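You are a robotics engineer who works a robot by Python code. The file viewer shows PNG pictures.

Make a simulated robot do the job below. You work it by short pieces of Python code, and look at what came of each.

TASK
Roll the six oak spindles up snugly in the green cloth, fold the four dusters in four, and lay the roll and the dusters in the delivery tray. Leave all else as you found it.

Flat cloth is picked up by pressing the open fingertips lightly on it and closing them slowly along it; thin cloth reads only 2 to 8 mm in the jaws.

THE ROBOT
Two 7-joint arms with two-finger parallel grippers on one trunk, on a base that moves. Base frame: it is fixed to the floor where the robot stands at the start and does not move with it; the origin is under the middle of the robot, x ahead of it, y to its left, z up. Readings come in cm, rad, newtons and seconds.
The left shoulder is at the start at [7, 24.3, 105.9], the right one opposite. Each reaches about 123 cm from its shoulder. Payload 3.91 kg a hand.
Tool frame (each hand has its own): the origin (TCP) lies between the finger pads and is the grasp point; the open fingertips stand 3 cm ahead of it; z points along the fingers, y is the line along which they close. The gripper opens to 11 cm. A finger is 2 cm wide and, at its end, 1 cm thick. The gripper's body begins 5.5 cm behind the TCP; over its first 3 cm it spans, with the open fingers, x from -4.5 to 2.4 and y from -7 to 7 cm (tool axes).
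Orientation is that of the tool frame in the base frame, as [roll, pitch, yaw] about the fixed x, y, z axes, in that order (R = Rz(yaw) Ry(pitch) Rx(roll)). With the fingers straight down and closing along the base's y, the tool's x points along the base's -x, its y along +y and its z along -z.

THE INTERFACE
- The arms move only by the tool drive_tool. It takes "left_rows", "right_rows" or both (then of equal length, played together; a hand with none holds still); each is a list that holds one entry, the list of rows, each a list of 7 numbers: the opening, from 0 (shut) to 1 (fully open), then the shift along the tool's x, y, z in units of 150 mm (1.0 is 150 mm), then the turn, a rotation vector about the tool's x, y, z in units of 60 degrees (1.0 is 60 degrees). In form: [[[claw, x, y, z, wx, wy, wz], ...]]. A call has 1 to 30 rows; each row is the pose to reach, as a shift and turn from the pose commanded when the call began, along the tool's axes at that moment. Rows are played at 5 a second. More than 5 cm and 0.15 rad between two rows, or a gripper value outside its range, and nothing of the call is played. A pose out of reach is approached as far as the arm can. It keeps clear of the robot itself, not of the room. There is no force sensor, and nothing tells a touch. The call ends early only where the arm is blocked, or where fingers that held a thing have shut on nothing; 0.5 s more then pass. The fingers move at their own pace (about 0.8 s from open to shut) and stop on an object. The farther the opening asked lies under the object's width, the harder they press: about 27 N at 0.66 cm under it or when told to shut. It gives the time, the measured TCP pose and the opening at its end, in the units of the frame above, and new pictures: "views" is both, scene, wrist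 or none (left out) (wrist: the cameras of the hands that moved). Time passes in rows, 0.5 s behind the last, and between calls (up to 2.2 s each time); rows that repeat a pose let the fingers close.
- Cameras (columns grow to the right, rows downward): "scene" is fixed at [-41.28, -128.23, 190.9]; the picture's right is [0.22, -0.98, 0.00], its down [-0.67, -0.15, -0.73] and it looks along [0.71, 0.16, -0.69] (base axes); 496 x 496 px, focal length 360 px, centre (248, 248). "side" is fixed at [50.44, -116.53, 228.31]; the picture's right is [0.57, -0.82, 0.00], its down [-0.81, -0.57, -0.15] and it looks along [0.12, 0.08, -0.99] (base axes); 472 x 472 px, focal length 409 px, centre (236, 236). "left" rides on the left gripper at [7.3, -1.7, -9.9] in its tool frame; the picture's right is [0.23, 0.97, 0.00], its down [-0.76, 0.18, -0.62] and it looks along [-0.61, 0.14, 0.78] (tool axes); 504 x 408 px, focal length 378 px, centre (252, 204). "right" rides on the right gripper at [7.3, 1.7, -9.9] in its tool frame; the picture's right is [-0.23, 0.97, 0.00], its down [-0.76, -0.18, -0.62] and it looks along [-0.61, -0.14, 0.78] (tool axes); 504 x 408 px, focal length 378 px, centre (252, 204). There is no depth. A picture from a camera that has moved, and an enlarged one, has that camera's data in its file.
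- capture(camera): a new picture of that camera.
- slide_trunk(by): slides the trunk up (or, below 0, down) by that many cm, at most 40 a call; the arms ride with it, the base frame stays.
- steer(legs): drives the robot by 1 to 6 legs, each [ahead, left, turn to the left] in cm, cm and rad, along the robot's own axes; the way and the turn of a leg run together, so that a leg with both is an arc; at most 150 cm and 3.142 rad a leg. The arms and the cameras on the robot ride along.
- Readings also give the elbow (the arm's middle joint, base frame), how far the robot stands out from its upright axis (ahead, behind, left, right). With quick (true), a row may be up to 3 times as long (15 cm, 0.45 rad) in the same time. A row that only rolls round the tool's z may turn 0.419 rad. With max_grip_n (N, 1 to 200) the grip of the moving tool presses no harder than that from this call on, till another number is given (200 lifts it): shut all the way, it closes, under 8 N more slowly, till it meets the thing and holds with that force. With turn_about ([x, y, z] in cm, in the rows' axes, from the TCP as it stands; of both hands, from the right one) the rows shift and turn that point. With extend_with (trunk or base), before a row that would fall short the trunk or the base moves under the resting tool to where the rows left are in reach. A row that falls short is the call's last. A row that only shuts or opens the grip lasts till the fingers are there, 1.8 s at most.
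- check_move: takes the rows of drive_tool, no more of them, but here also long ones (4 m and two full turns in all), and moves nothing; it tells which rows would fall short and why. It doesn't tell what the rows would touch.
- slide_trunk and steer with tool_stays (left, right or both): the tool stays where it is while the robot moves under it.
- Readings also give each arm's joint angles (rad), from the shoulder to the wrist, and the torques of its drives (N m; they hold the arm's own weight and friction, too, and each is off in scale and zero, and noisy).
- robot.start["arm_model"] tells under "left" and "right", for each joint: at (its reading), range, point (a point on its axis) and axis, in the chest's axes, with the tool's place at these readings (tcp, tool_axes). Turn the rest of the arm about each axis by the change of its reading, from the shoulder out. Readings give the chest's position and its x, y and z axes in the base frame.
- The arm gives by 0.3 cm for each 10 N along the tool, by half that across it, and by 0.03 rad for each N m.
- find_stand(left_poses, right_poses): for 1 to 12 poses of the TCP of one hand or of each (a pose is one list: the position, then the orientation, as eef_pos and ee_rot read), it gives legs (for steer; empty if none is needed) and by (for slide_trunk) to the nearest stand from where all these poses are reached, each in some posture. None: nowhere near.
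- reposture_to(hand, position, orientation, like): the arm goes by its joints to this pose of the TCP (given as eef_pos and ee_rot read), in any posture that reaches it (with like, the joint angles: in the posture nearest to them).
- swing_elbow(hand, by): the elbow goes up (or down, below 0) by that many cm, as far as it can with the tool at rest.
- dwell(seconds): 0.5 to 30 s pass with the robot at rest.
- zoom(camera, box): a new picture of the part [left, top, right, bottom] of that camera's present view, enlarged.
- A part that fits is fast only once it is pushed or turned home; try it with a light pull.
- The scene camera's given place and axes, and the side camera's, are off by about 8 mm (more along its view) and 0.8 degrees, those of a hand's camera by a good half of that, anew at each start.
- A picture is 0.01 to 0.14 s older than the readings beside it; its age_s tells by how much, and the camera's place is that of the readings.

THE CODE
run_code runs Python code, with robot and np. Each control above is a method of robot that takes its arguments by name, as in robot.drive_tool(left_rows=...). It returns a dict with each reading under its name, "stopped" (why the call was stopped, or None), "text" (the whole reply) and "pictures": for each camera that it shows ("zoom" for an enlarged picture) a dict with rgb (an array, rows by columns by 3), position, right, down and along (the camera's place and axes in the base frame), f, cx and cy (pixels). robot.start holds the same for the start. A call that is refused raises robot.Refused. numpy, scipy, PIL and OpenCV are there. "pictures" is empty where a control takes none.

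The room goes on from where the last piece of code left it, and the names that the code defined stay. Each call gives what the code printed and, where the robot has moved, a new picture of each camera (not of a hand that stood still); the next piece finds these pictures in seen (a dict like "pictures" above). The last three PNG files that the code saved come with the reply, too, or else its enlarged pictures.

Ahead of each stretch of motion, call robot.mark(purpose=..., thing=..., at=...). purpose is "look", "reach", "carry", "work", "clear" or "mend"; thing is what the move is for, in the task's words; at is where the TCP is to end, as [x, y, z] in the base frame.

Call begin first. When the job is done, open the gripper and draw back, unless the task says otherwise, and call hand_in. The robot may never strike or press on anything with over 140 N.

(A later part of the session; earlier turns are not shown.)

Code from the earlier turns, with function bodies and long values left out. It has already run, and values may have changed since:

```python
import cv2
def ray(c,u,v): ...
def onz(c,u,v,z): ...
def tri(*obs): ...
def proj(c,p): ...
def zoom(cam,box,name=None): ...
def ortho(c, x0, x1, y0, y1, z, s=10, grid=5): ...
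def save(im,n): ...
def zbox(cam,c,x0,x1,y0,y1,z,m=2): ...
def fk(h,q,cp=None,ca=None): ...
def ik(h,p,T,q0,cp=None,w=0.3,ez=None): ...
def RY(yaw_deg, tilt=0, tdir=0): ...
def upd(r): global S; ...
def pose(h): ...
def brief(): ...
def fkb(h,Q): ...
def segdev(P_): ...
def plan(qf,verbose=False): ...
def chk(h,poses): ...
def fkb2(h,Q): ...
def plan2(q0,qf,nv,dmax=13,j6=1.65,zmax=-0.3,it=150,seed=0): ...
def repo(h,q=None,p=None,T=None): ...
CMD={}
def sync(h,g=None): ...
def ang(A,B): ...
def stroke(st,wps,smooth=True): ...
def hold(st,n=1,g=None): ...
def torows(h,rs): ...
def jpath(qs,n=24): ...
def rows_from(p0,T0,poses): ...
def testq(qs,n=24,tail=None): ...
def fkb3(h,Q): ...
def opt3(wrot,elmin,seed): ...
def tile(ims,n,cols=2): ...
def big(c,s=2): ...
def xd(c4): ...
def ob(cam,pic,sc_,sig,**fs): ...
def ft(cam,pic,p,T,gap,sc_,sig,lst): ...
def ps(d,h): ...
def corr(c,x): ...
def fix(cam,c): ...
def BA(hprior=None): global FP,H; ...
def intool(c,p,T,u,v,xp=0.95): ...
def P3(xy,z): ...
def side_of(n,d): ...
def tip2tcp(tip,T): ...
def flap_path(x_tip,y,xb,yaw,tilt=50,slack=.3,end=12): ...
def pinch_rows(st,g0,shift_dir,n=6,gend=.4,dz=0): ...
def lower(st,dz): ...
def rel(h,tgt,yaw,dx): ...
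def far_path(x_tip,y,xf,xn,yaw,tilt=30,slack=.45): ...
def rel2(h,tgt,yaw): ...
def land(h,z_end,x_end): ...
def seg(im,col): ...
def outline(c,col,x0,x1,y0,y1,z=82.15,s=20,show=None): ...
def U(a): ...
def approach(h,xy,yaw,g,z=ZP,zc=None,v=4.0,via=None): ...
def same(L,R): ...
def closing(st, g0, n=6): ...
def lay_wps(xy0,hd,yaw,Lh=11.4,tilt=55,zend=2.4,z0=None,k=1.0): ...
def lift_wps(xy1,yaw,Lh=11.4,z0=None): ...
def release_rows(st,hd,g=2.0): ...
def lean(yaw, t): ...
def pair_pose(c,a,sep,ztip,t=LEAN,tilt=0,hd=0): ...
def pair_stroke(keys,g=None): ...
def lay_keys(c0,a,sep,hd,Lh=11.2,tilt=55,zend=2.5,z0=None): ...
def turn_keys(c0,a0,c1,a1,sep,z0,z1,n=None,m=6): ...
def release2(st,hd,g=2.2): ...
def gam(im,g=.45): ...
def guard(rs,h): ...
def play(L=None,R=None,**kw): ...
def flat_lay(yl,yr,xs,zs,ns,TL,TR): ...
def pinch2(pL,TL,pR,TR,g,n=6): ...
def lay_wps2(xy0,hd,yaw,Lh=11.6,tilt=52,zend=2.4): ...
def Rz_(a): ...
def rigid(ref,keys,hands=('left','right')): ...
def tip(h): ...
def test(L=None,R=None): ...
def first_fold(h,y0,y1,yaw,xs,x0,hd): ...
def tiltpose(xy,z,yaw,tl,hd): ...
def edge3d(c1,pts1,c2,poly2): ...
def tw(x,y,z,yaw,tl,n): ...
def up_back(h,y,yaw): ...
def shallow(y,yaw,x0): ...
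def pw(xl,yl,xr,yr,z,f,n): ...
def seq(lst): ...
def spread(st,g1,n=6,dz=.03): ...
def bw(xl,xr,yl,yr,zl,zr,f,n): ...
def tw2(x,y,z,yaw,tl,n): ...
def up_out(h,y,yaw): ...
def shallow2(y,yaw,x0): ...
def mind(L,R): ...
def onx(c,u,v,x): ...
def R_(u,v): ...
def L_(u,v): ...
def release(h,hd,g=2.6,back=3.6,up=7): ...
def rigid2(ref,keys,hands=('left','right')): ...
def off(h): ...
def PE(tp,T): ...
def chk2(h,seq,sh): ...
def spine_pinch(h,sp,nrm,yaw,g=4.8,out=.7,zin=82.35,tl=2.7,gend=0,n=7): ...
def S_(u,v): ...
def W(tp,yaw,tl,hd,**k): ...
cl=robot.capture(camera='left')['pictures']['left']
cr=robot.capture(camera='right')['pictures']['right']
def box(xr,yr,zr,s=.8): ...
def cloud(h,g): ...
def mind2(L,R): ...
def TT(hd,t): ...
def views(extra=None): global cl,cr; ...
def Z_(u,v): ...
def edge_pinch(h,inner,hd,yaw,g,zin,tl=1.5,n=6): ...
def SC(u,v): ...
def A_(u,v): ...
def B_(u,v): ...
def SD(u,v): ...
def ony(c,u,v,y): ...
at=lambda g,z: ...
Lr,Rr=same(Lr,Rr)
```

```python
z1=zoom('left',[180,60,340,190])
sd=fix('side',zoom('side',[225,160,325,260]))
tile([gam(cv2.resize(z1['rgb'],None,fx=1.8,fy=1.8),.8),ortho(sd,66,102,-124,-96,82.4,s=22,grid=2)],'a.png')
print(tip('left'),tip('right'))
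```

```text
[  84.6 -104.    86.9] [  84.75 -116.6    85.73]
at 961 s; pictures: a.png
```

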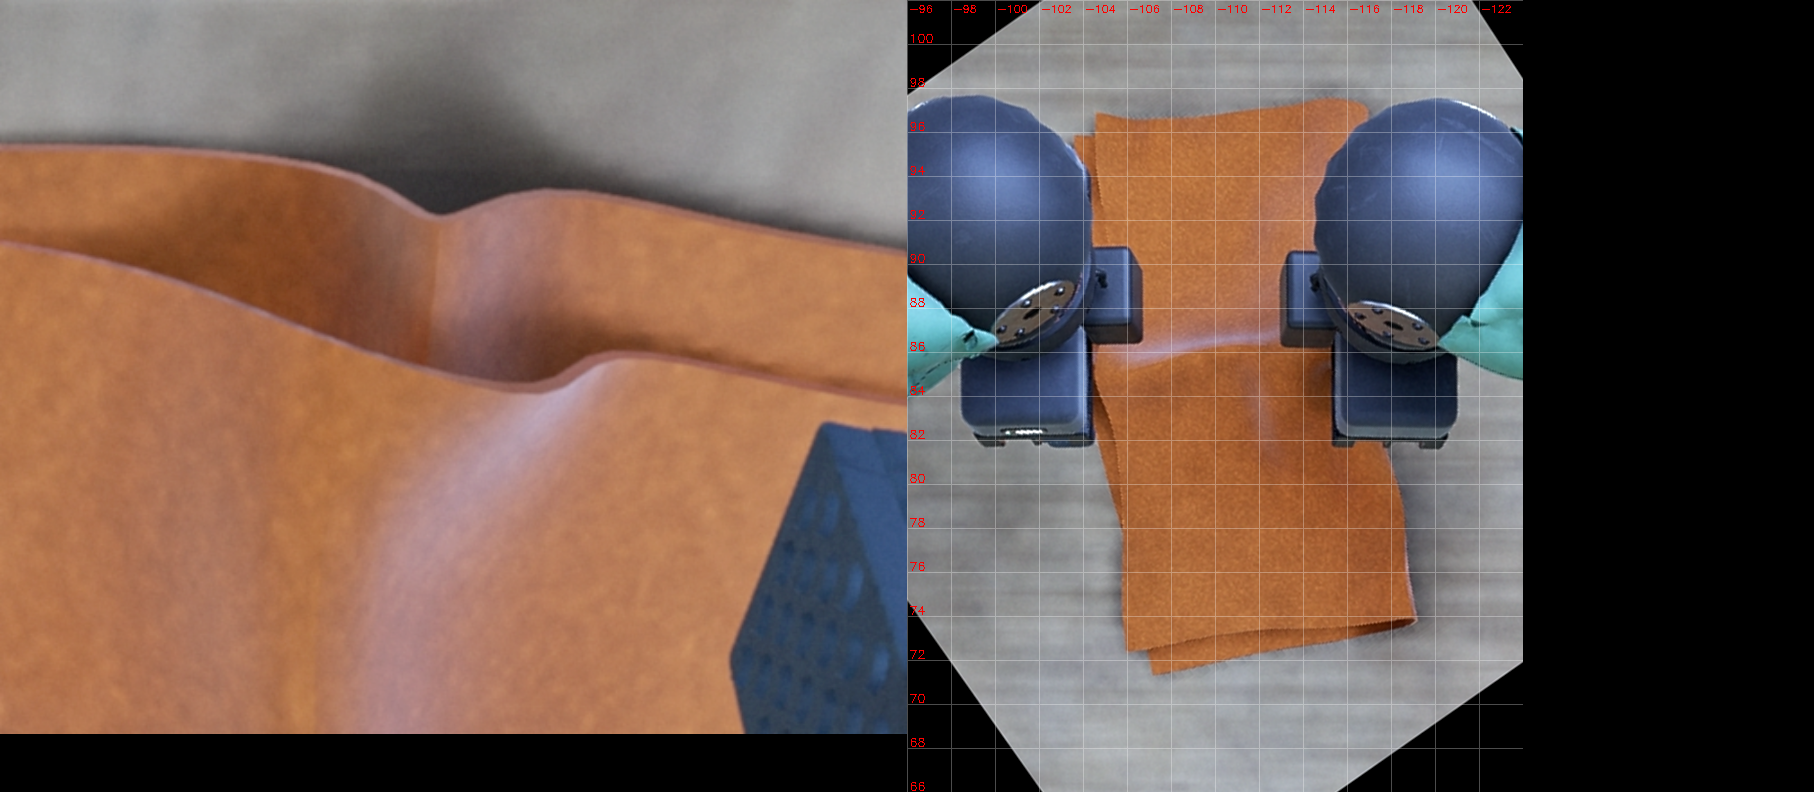

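```python
T=lean(90,8)
P=lambda x,y,z:tip2tcp(np.array([x,y,z]),T)
Lr=stroke(CMD['left'],[dict(p=P(84.5,-106.3,84.6),T=T,g=5.4,n=3),dict(p=P(84.5,-106.4,83.1),g=5.2,n=2),dict(p=P(84.55,-106.4,82.9),g=3.2,n=4),dict(p=P(84.6,-106.4,82.5),g=2.6,n=2)])
Lr+=[(P(84.6,-106.4,82.5),T,g) for g in (2.0,1.4,.8,0,0,0)]
Rr=hold(CMD['right'],len(Lr))
print(mind2(Lr,Rr)); test(L=Lr)
```

```text
(2.33, 4, [-5.5, 3.5, -9.1], [-5.5, -3.5, -7.5])
left 19 rows; max step 1.04 0.023
every row is in reach
at 961 s; pictures: scene, side
```

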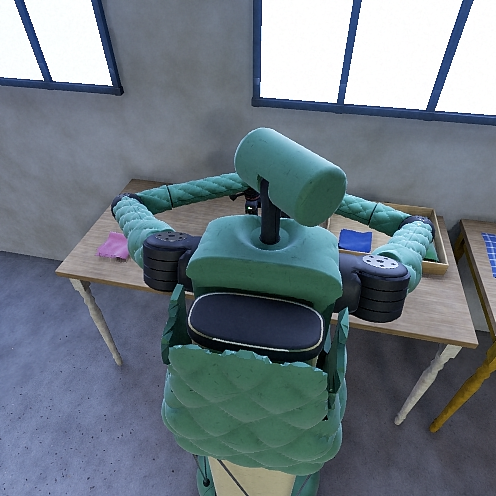

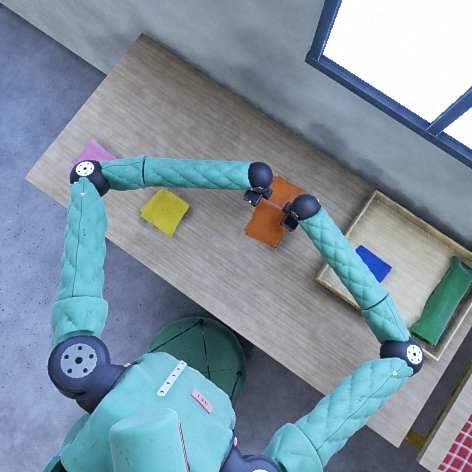

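```python
robot.mark(purpose='reach',thing='orange duster',at=Lr[-1][0].round(1).tolist())
play(L=Lr,resync=False)
z1=zoom('left',[180,60,340,190])
views([gam(cv2.resize(z1['rgb'],None,fx=1.8,fy=1.8),.8)])
```

```text
left at [  84.58 -105.93   85.75] err [-0.02  0.05  0.28] rot err [-0.0, 0.0, 0.003] gap 0.81 elbow [53.7, -63.3, 108.0] t 971.3
at 971 s; pictures: scene, left, side, b.png
```

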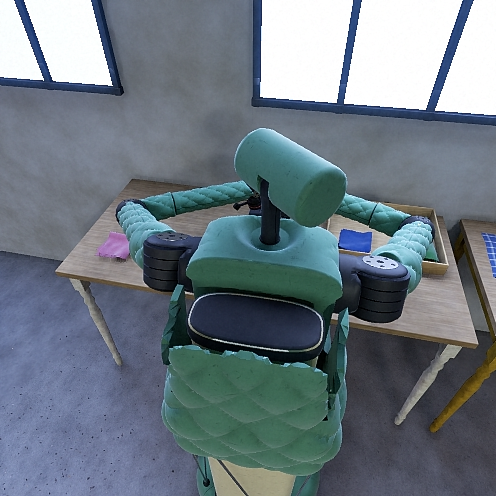

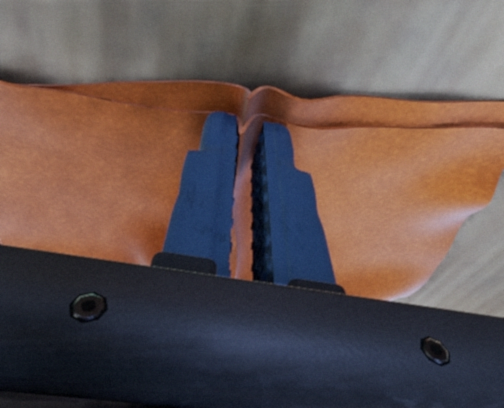

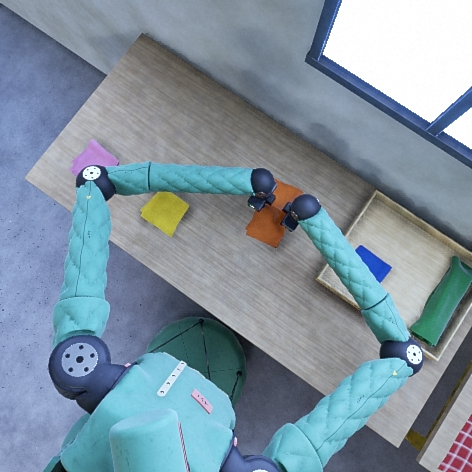

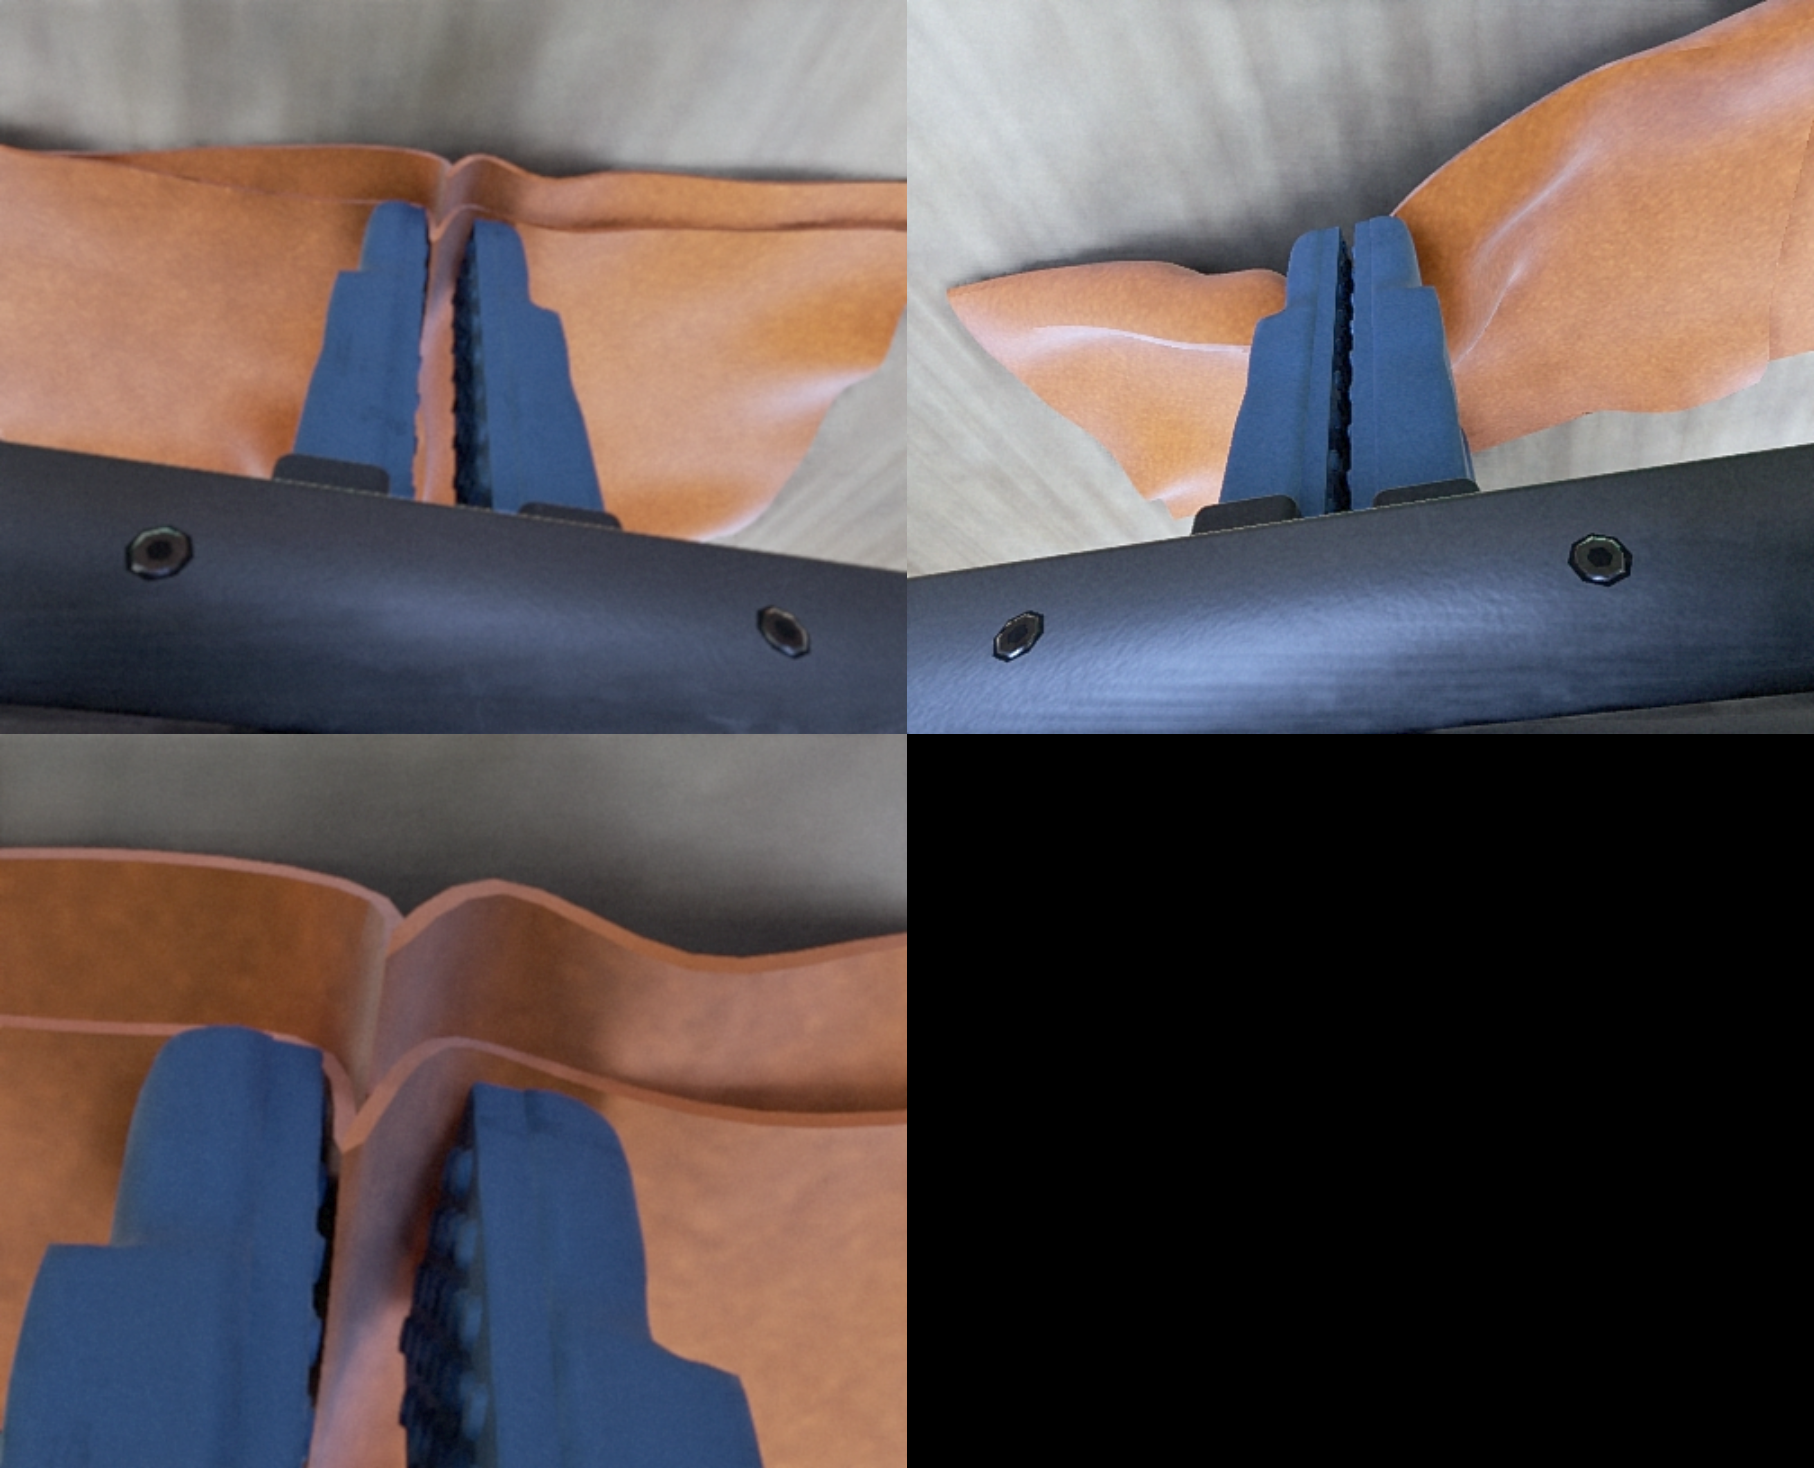

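```python
robot.mark(purpose='work',thing='orange duster',at=[84.6,-105.7,88.5])
Lr=stroke(CMD['left'],[dict(d=[0,0,.9],n=2),dict(d=[0,.2,2.1],n=3)])
play(L=Lr,resync=False)
z1=zoom('left',[180,60,340,190])
views([gam(cv2.resize(z1['rgb'],None,fx=1.8,fy=1.8),.8)])
```

```text
left at [  84.57 -105.76   88.53] err [-0.03  0.02  0.06] rot err [-0.001, 0.002, 0.003] gap 0.41 elbow [53.9, -62.8, 109.1] t 973.1
at 973 s; pictures: scene, left, side, b.png
```

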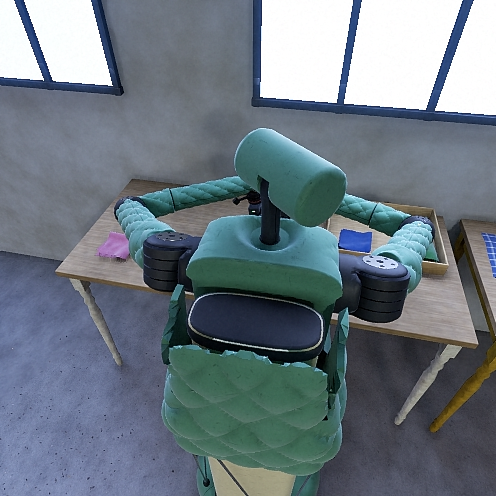

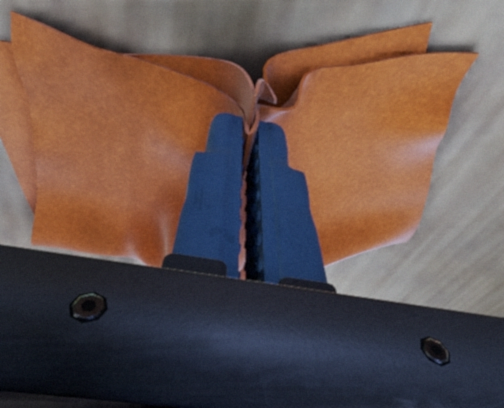

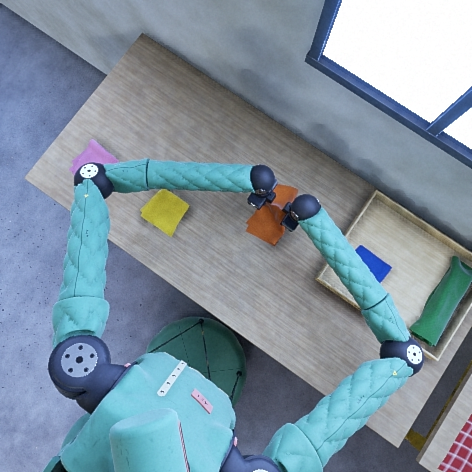

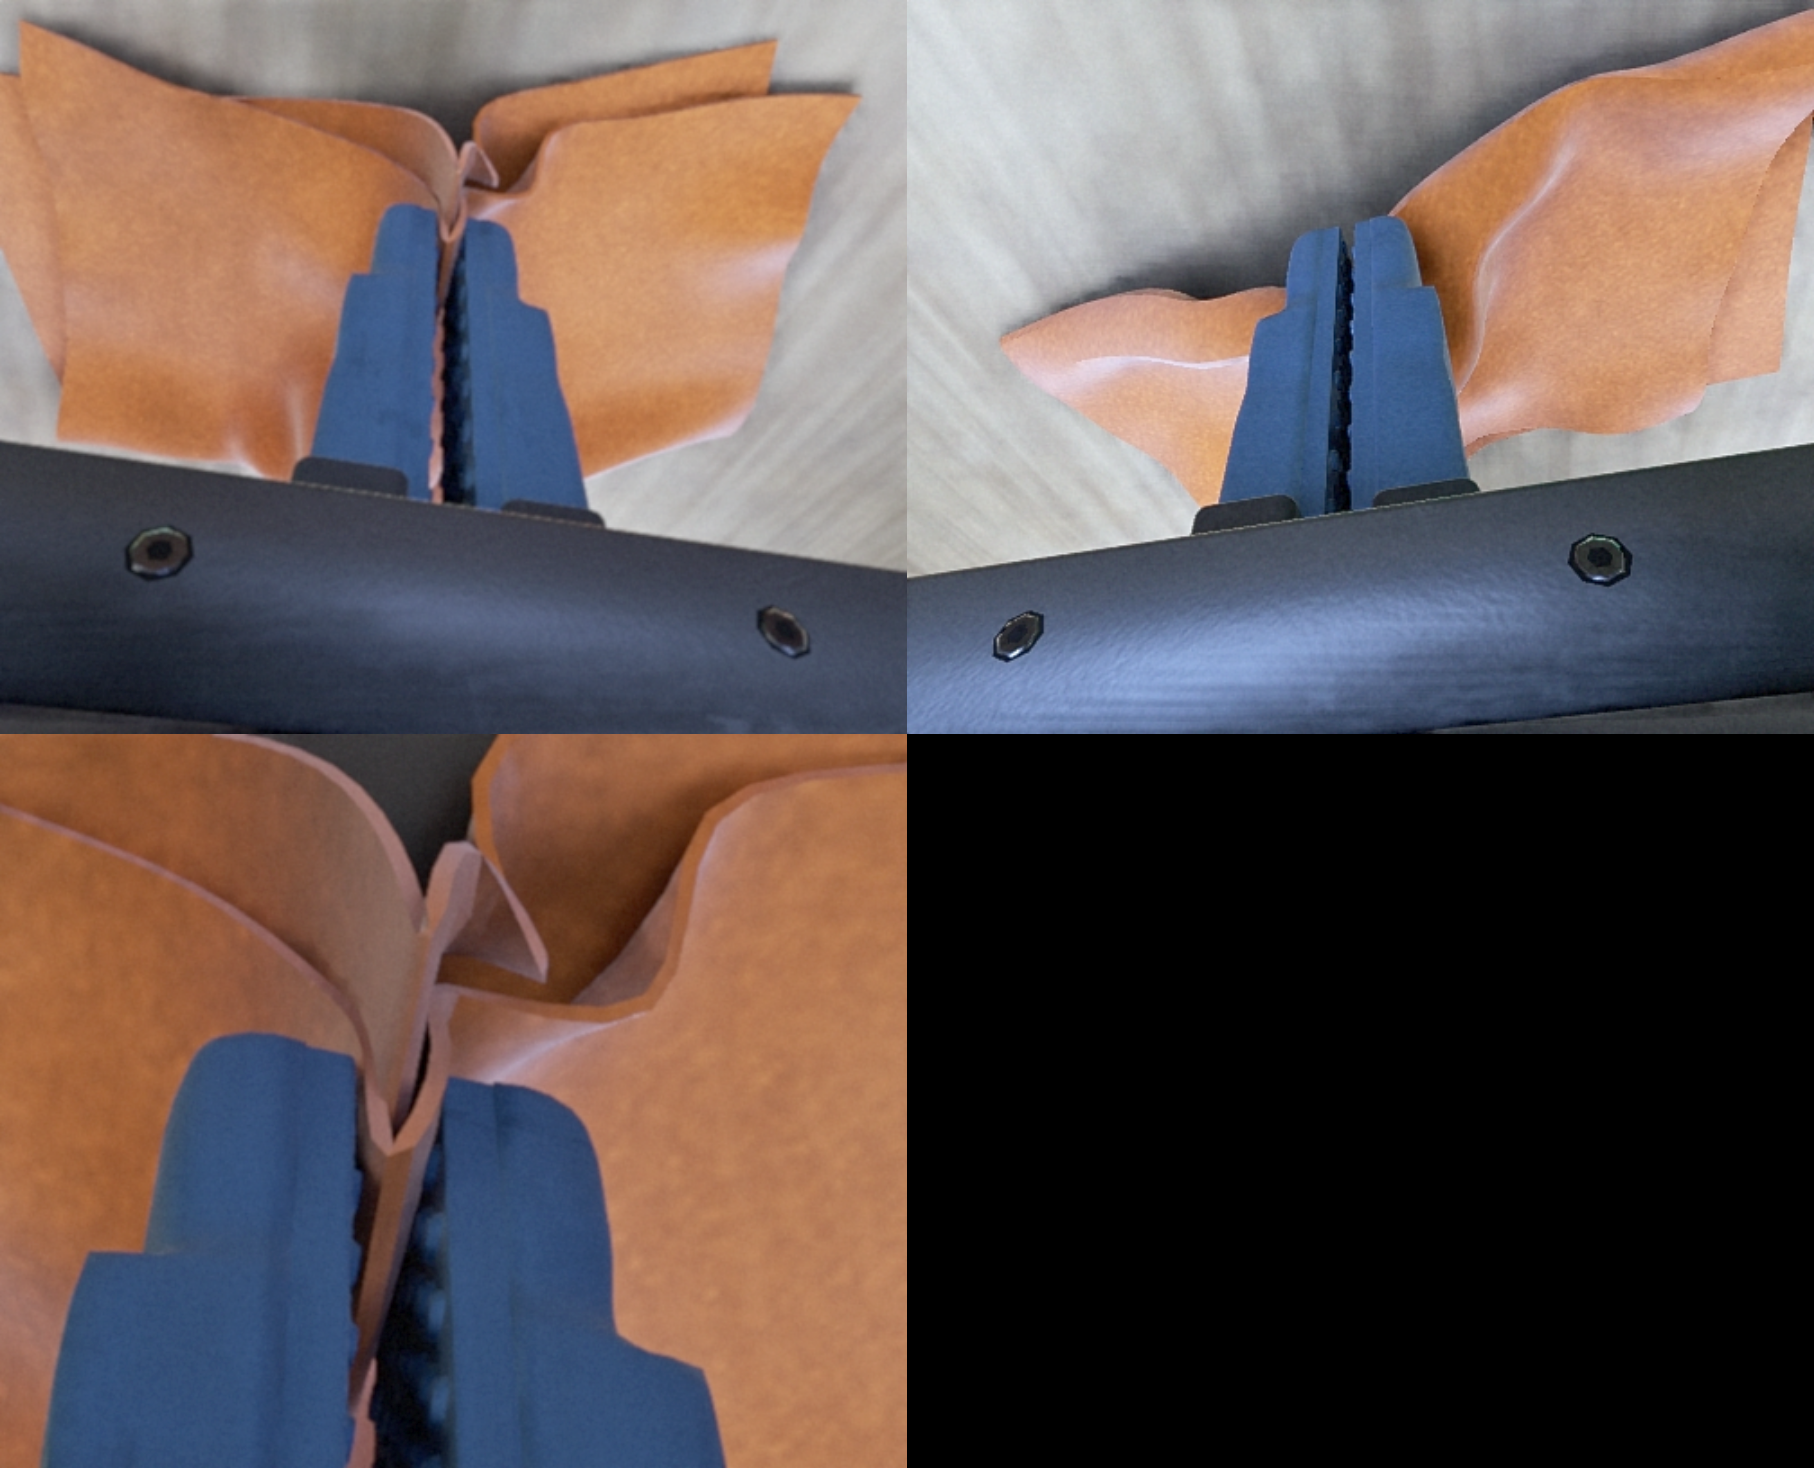

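```python
robot.mark(purpose='work',thing='orange duster',at=[84.6,-111.3,105])
Lr=stroke(CMD['left'],[dict(d=[0,0,5],n=4),dict(d=[0,0,11],n=6)])
Rr=stroke(CMD['right'],[dict(d=[-.1,0,5.7],n=4),dict(d=[0,0,11],n=6)])
print(mind2(Lr,Rr))
play(L=Lr,R=Rr,resync=False)
views()
```

```text
(2.25, 0, [-5.5, 3.5, -7.5], [-5.5, -3.5, -7.5])
left at [  84.6  -105.79  104.54] err [ 0.   -0.01  0.07] rot err [-0.001, 0.002, 0.003] gap 0.41 elbow [55.9, -62.3, 115.8] t 975.9
right at [  84.52 -117.    105.43] err [-0.13 -0.03  0.02] rot err [-0.001, 0.004, 0.004] gap 0.17 elbow [65.7, -165.5, 116.6] t 975.9
at 977 s; pictures: scene, right, left, side, b.png
```

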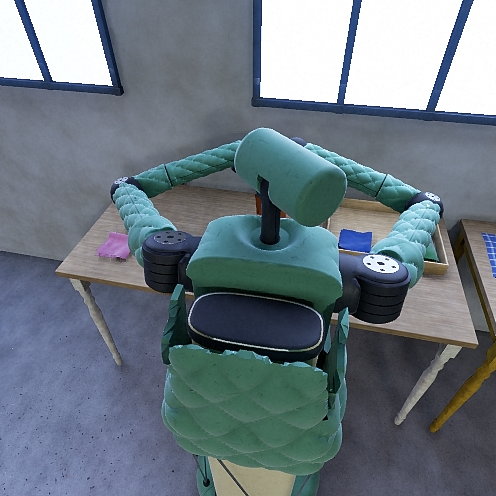

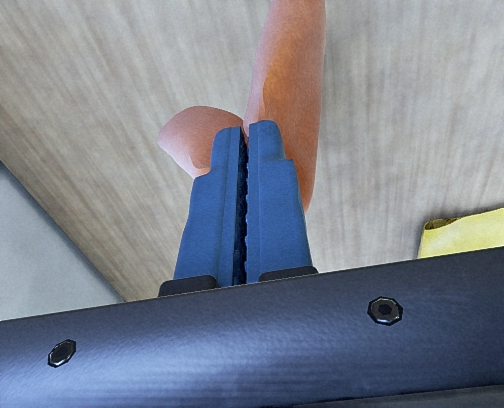

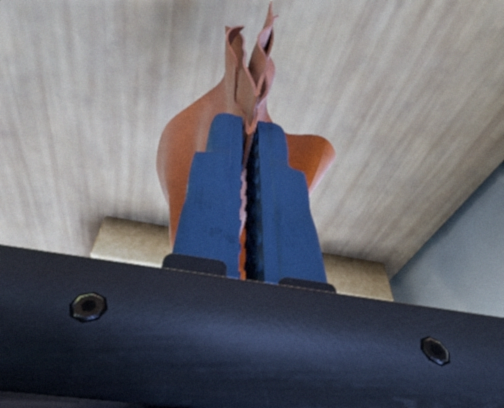

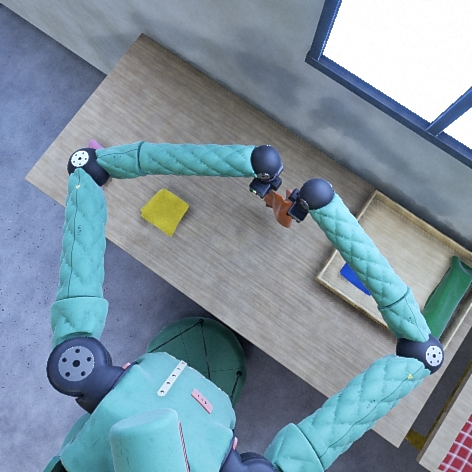

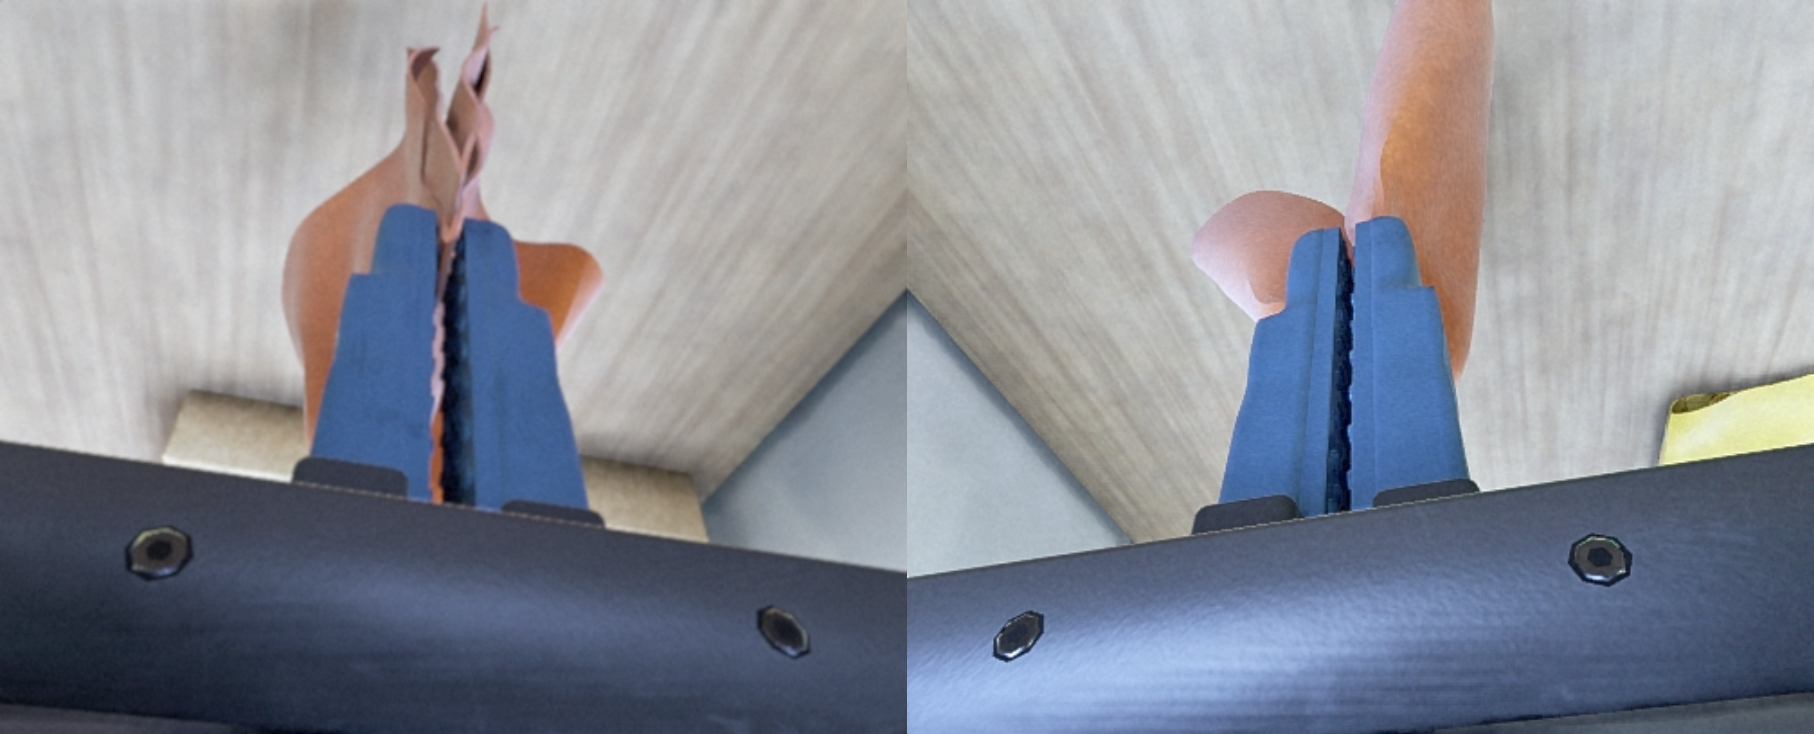

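```python
sd=fix('side',zoom('side',[250,175,320,245]))
sc=fix('scene',zoom('scene',[225,165,295,235]))
zr=zoom('right',[140,0,340,200]);zl=zoom('left',[140,0,340,200])
tile([gam(cv2.resize(i['rgb'],None,fx=1.6,fy=1.6),.7) for i in (sd,sc,zl,zr)],'a.png')
for nm,c,px in [('Rc -x crease top',cr,R_(1460,0)),('Rc +x bulge',cr,R_(1192,255)),('Rc +x bulge2',cr,R_(1270,190)),('Lc corner+x',cl,L_(487,2)),('Lc corner+x b',cl,L_(497,28)),('Lc corner -x',cl,L_(408,48)),('Lc corner -x b',cl,L_(438,48)),('Lc bulge',cl,L_(603,272))]:
    print(nm,[onz(c,*px,z).round(1).tolist() for z in (99,96,93,90,88)])
```

```text
Rc -x crease top [[81.5, -120.3, 99.0], [81.2, -119.3, 96.0], [80.9, -118.3, 93.0], [80.7, -117.3, 90.0], [80.5, -116.7, 88.0]]
Rc +x bulge [[89.5, -115.6, 99.0], [90.7, -113.7, 96.0], [92.0, -111.8, 93.0], [93.3, -109.8, 90.0], [94.1, -108.6, 88.0]]
Rc +x bulge2 [[86.8, -117.0, 99.0], [87.5, -115.4, 96.0], [88.2, -113.7, 93.0], [89.0, -112.1, 90.0], [89.5, -111.0, 88.0]]
Lc corner+x [[84.2, -101.9, 99.0], [84.4, -102.8, 96.0], [84.7, -103.8, 93.0], [85.0, -104.7, 90.0], [85.1, -105.4, 88.0]]
Lc corner+x b [[84.5, -102.3, 99.0], [84.8, -103.3, 96.0], [85.2, -104.4, 93.0], [85.5, -105.4, 90.0], [85.7, -106.1, 88.0]]
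Lc corner -x [[82.8, -103.1, 99.0], [82.8, -104.3, 96.0], [82.8, -105.5, 93.0], [82.8, -106.7, 90.0], [82.8, -107.5, 88.0]]
Lc corner -x b [[83.4, -102.9, 99.0], [83.5, -104.1, 96.0], [83.6, -105.3, 93.0], [83.8, -106.5, 90.0], [83.8, -107.3, 88.0]]
Lc bulge [[88.9, -107.5, 99.0], [90.1, -109.6, 96.0], [91.4, -111.8, 93.0], [92.6, -113.9, 90.0], [93.4, -115.3, 88.0]]
at 977 s; pictures: a.png
```

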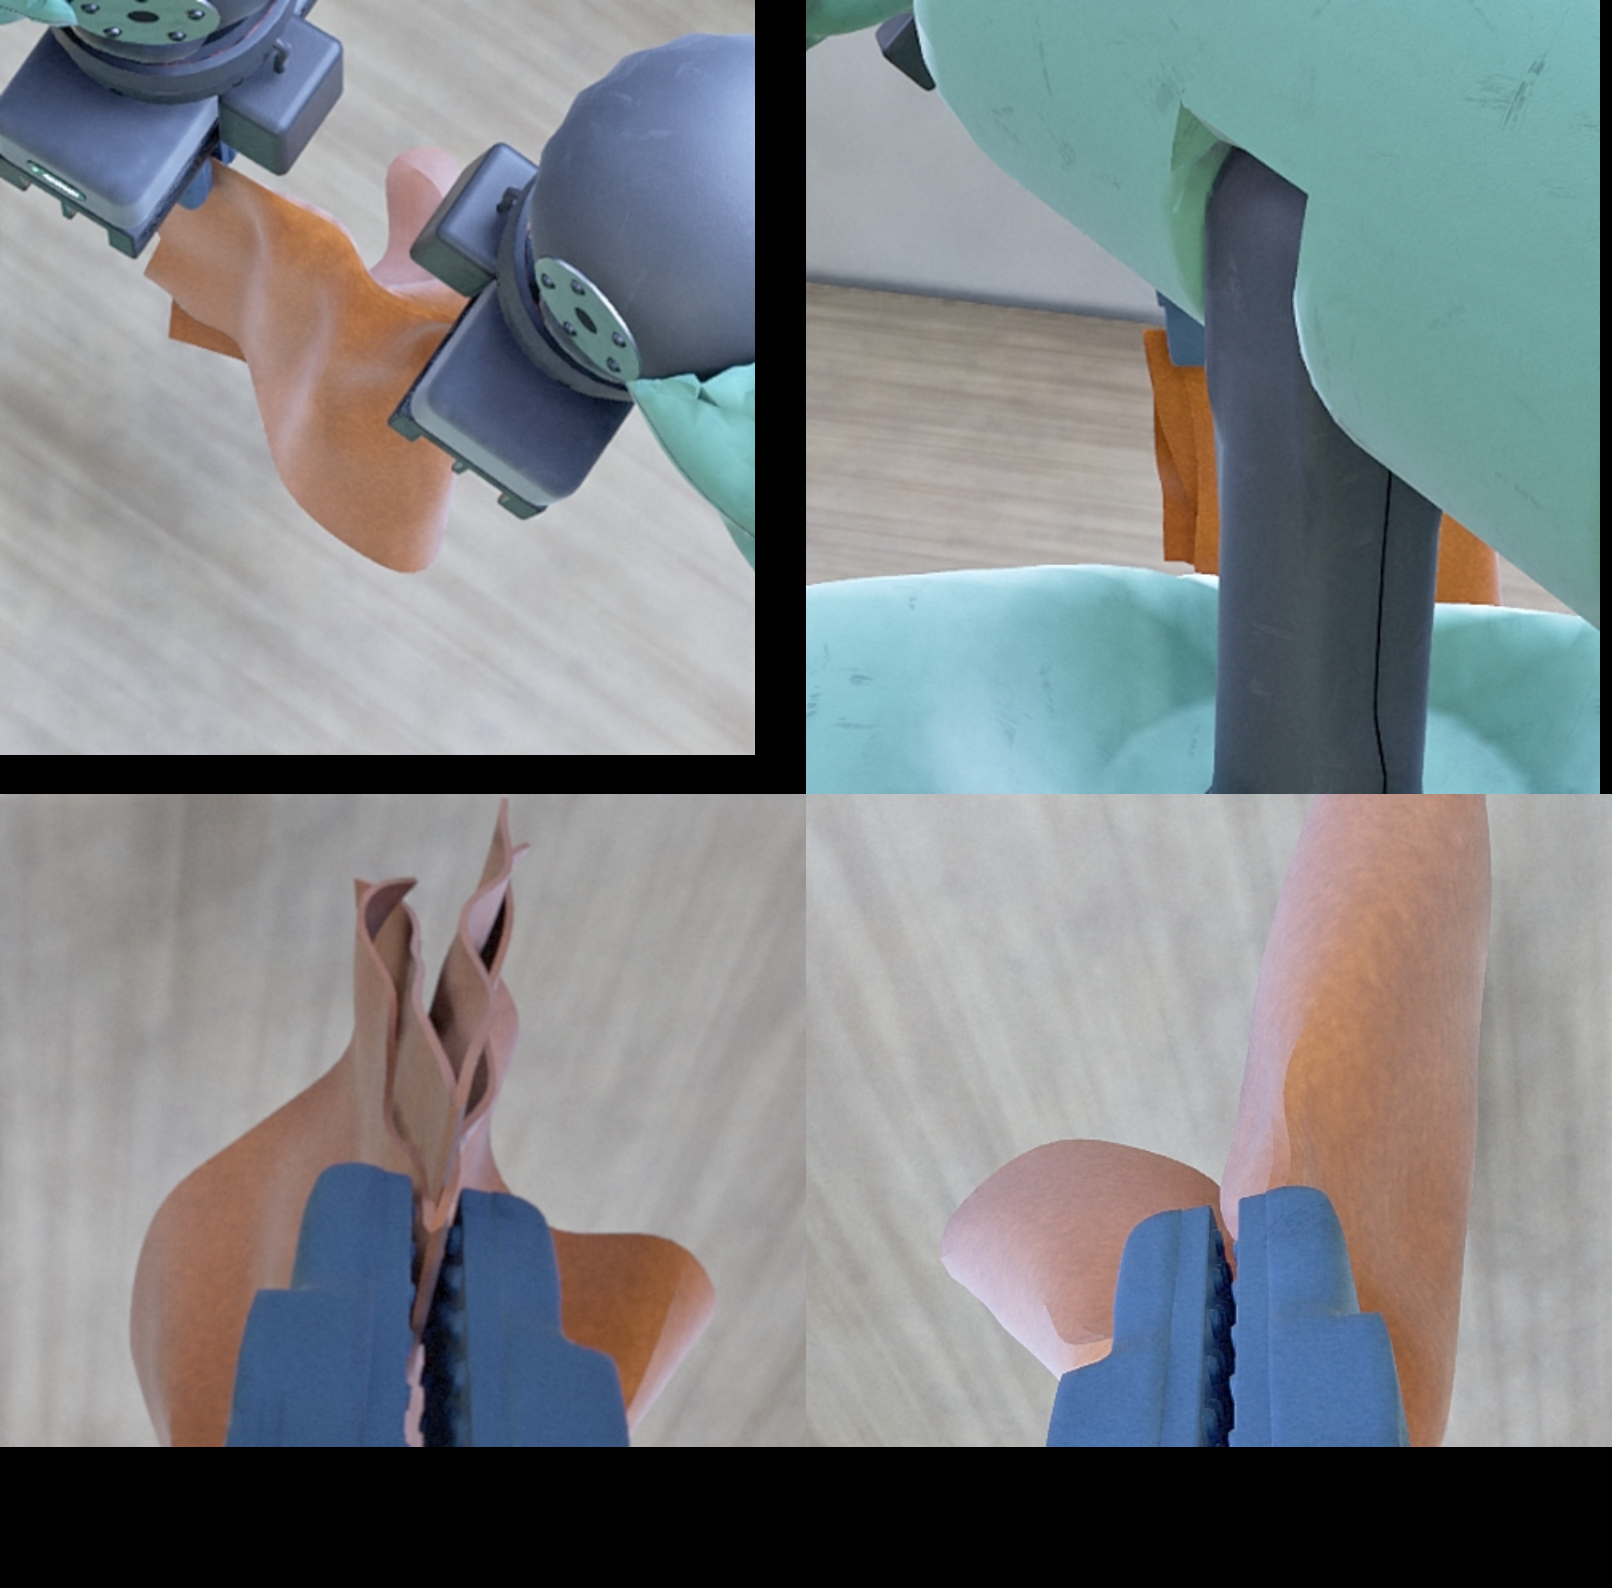

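```python
robot.mark(purpose='work',thing='orange duster',at=[84.6,-118.7,105.4])
Rr=stroke(CMD['right'],[dict(d=[0,-1.7,0],n=4)])
play(R=Rr,resync=False)
def four():
    global sd,sc,zr,zl
    sd=fix('side',zoom('side',[250,175,320,245]))
    sc=fix('scene',zoom('scene',[225,165,295,235]))
    zr=zoom('right',[140,0,340,200]);zl=zoom('left',[140,0,340,200])
    tile([gam(cv2.resize(i['rgb'],None,fx=1.5,fy=1.5),.7) for i in (sd,sc,zl,zr)],'a.png')
four()
```

```text
right at [  84.52 -118.64  105.4 ] err [-0.13  0.03 -0.01] rot err [0.002, 0.002, 0.004] gap 0.17 elbow [65.1, -167.0, 116.5] t 978.0
at 979 s; pictures: scene, right, side, a.png
```

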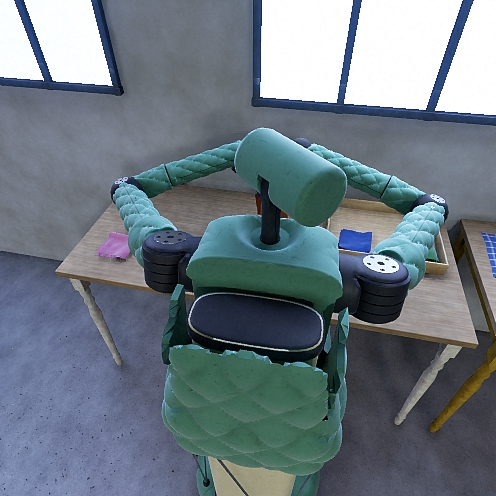

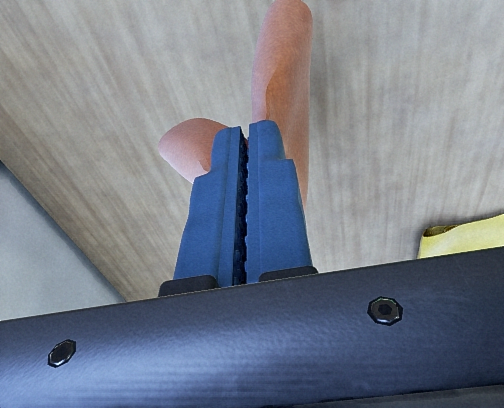

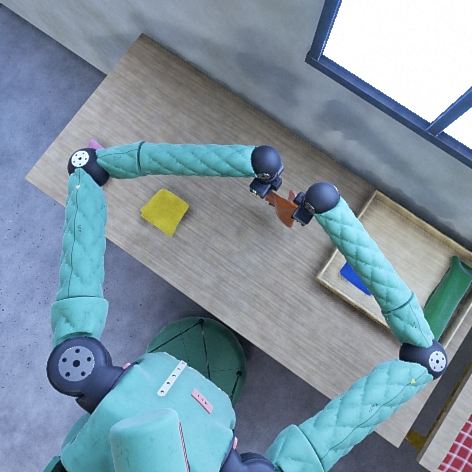

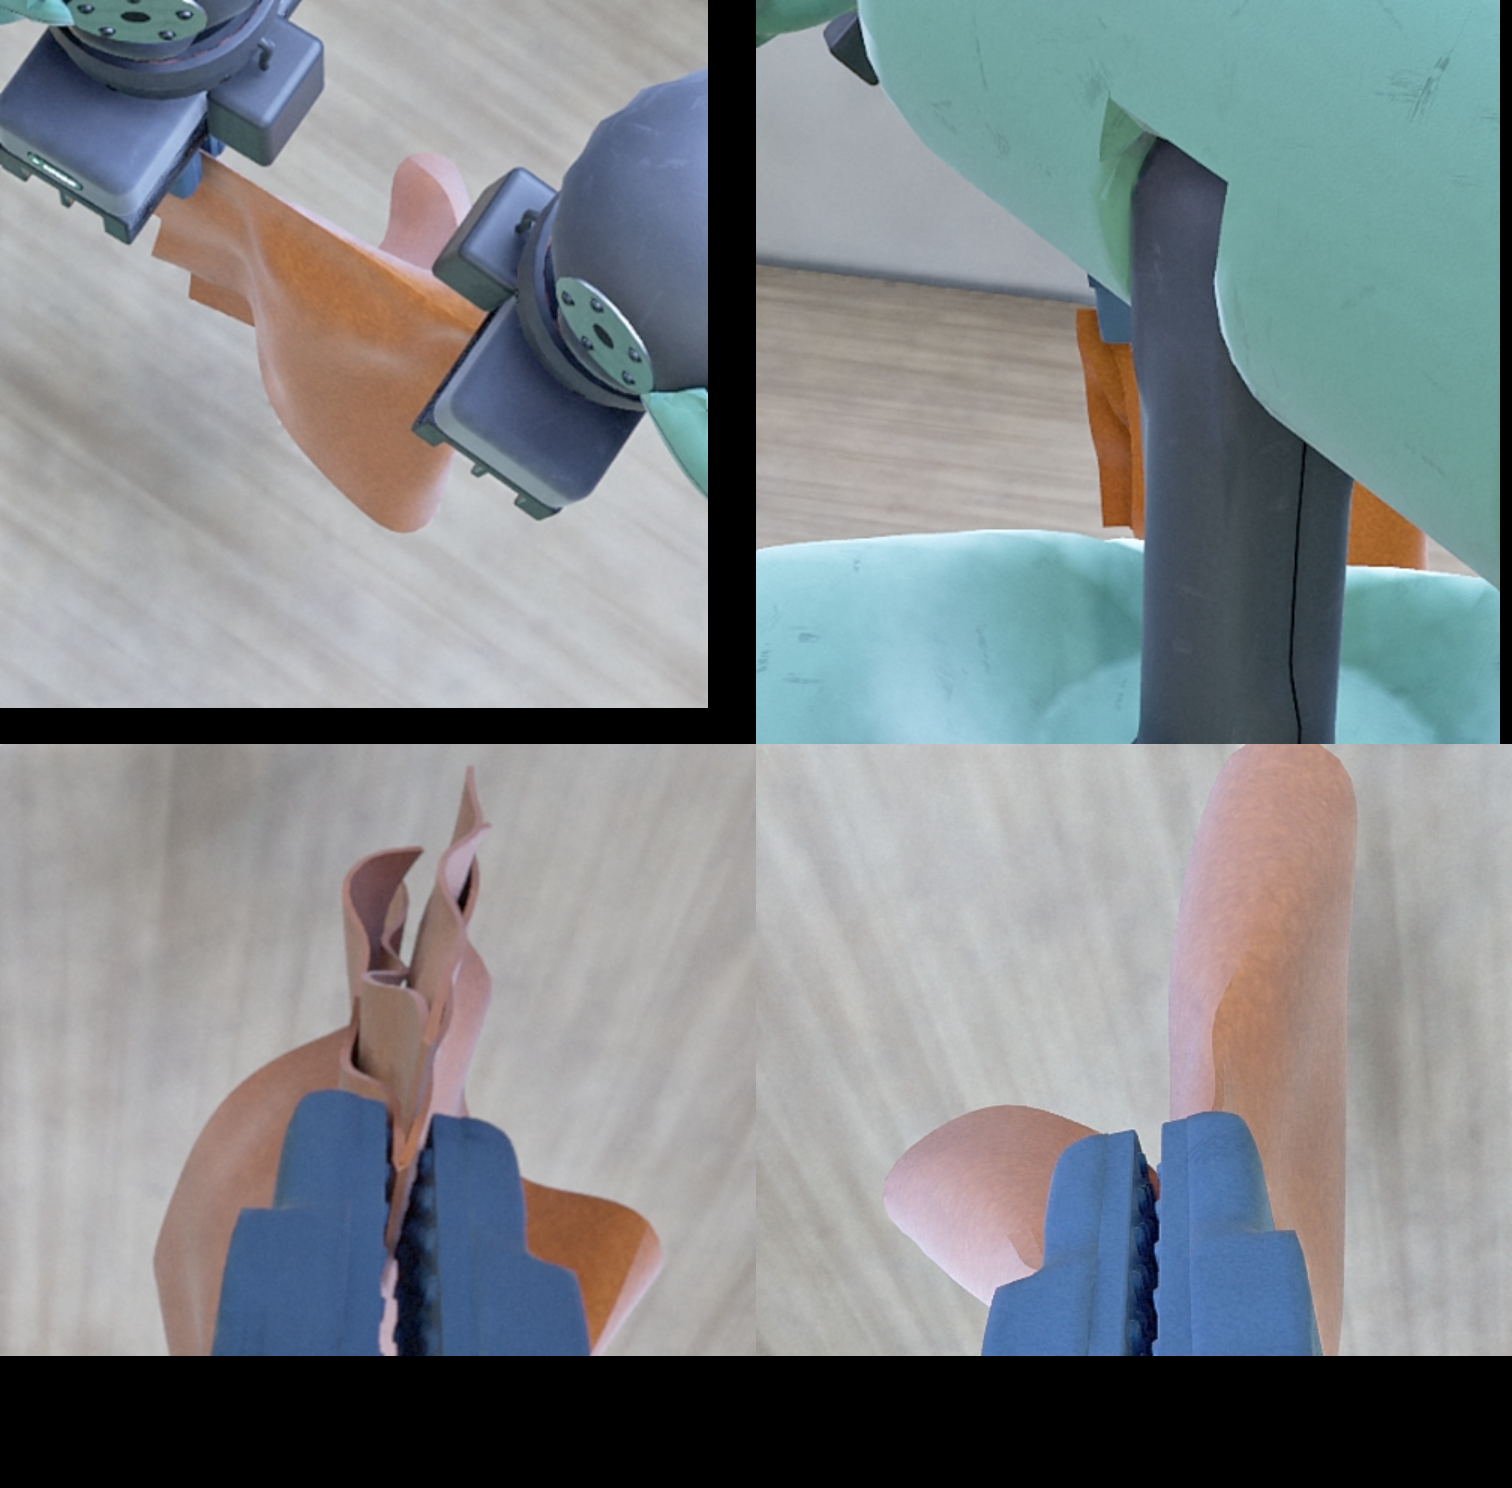

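```python
robot.mark(purpose='carry',thing='orange duster',at=[84.6,-112,106.5])
Lr=stroke(CMD['left'],[dict(d=[0,0,2.6],n=3)])
Rr=stroke(CMD['right'],[dict(d=[0,.1,.6],n=3)])
play(L=Lr,R=Rr,resync=False)
four()
```

```text
left at [  84.56 -105.84  107.09] err [-0.04 -0.06  0.02] rot err [-0.003, 0.002, 0.005] gap 0.41 elbow [56.2, -62.2, 117.2] t 980.1
right at [  84.55 -118.58  106.03] err [-0.1  -0.01  0.02] rot err [0.002, 0.004, 0.004] gap 0.17 elbow [65.2, -166.9, 116.8] t 980.1
at 981 s; pictures: scene, right, left, side, a.png
```

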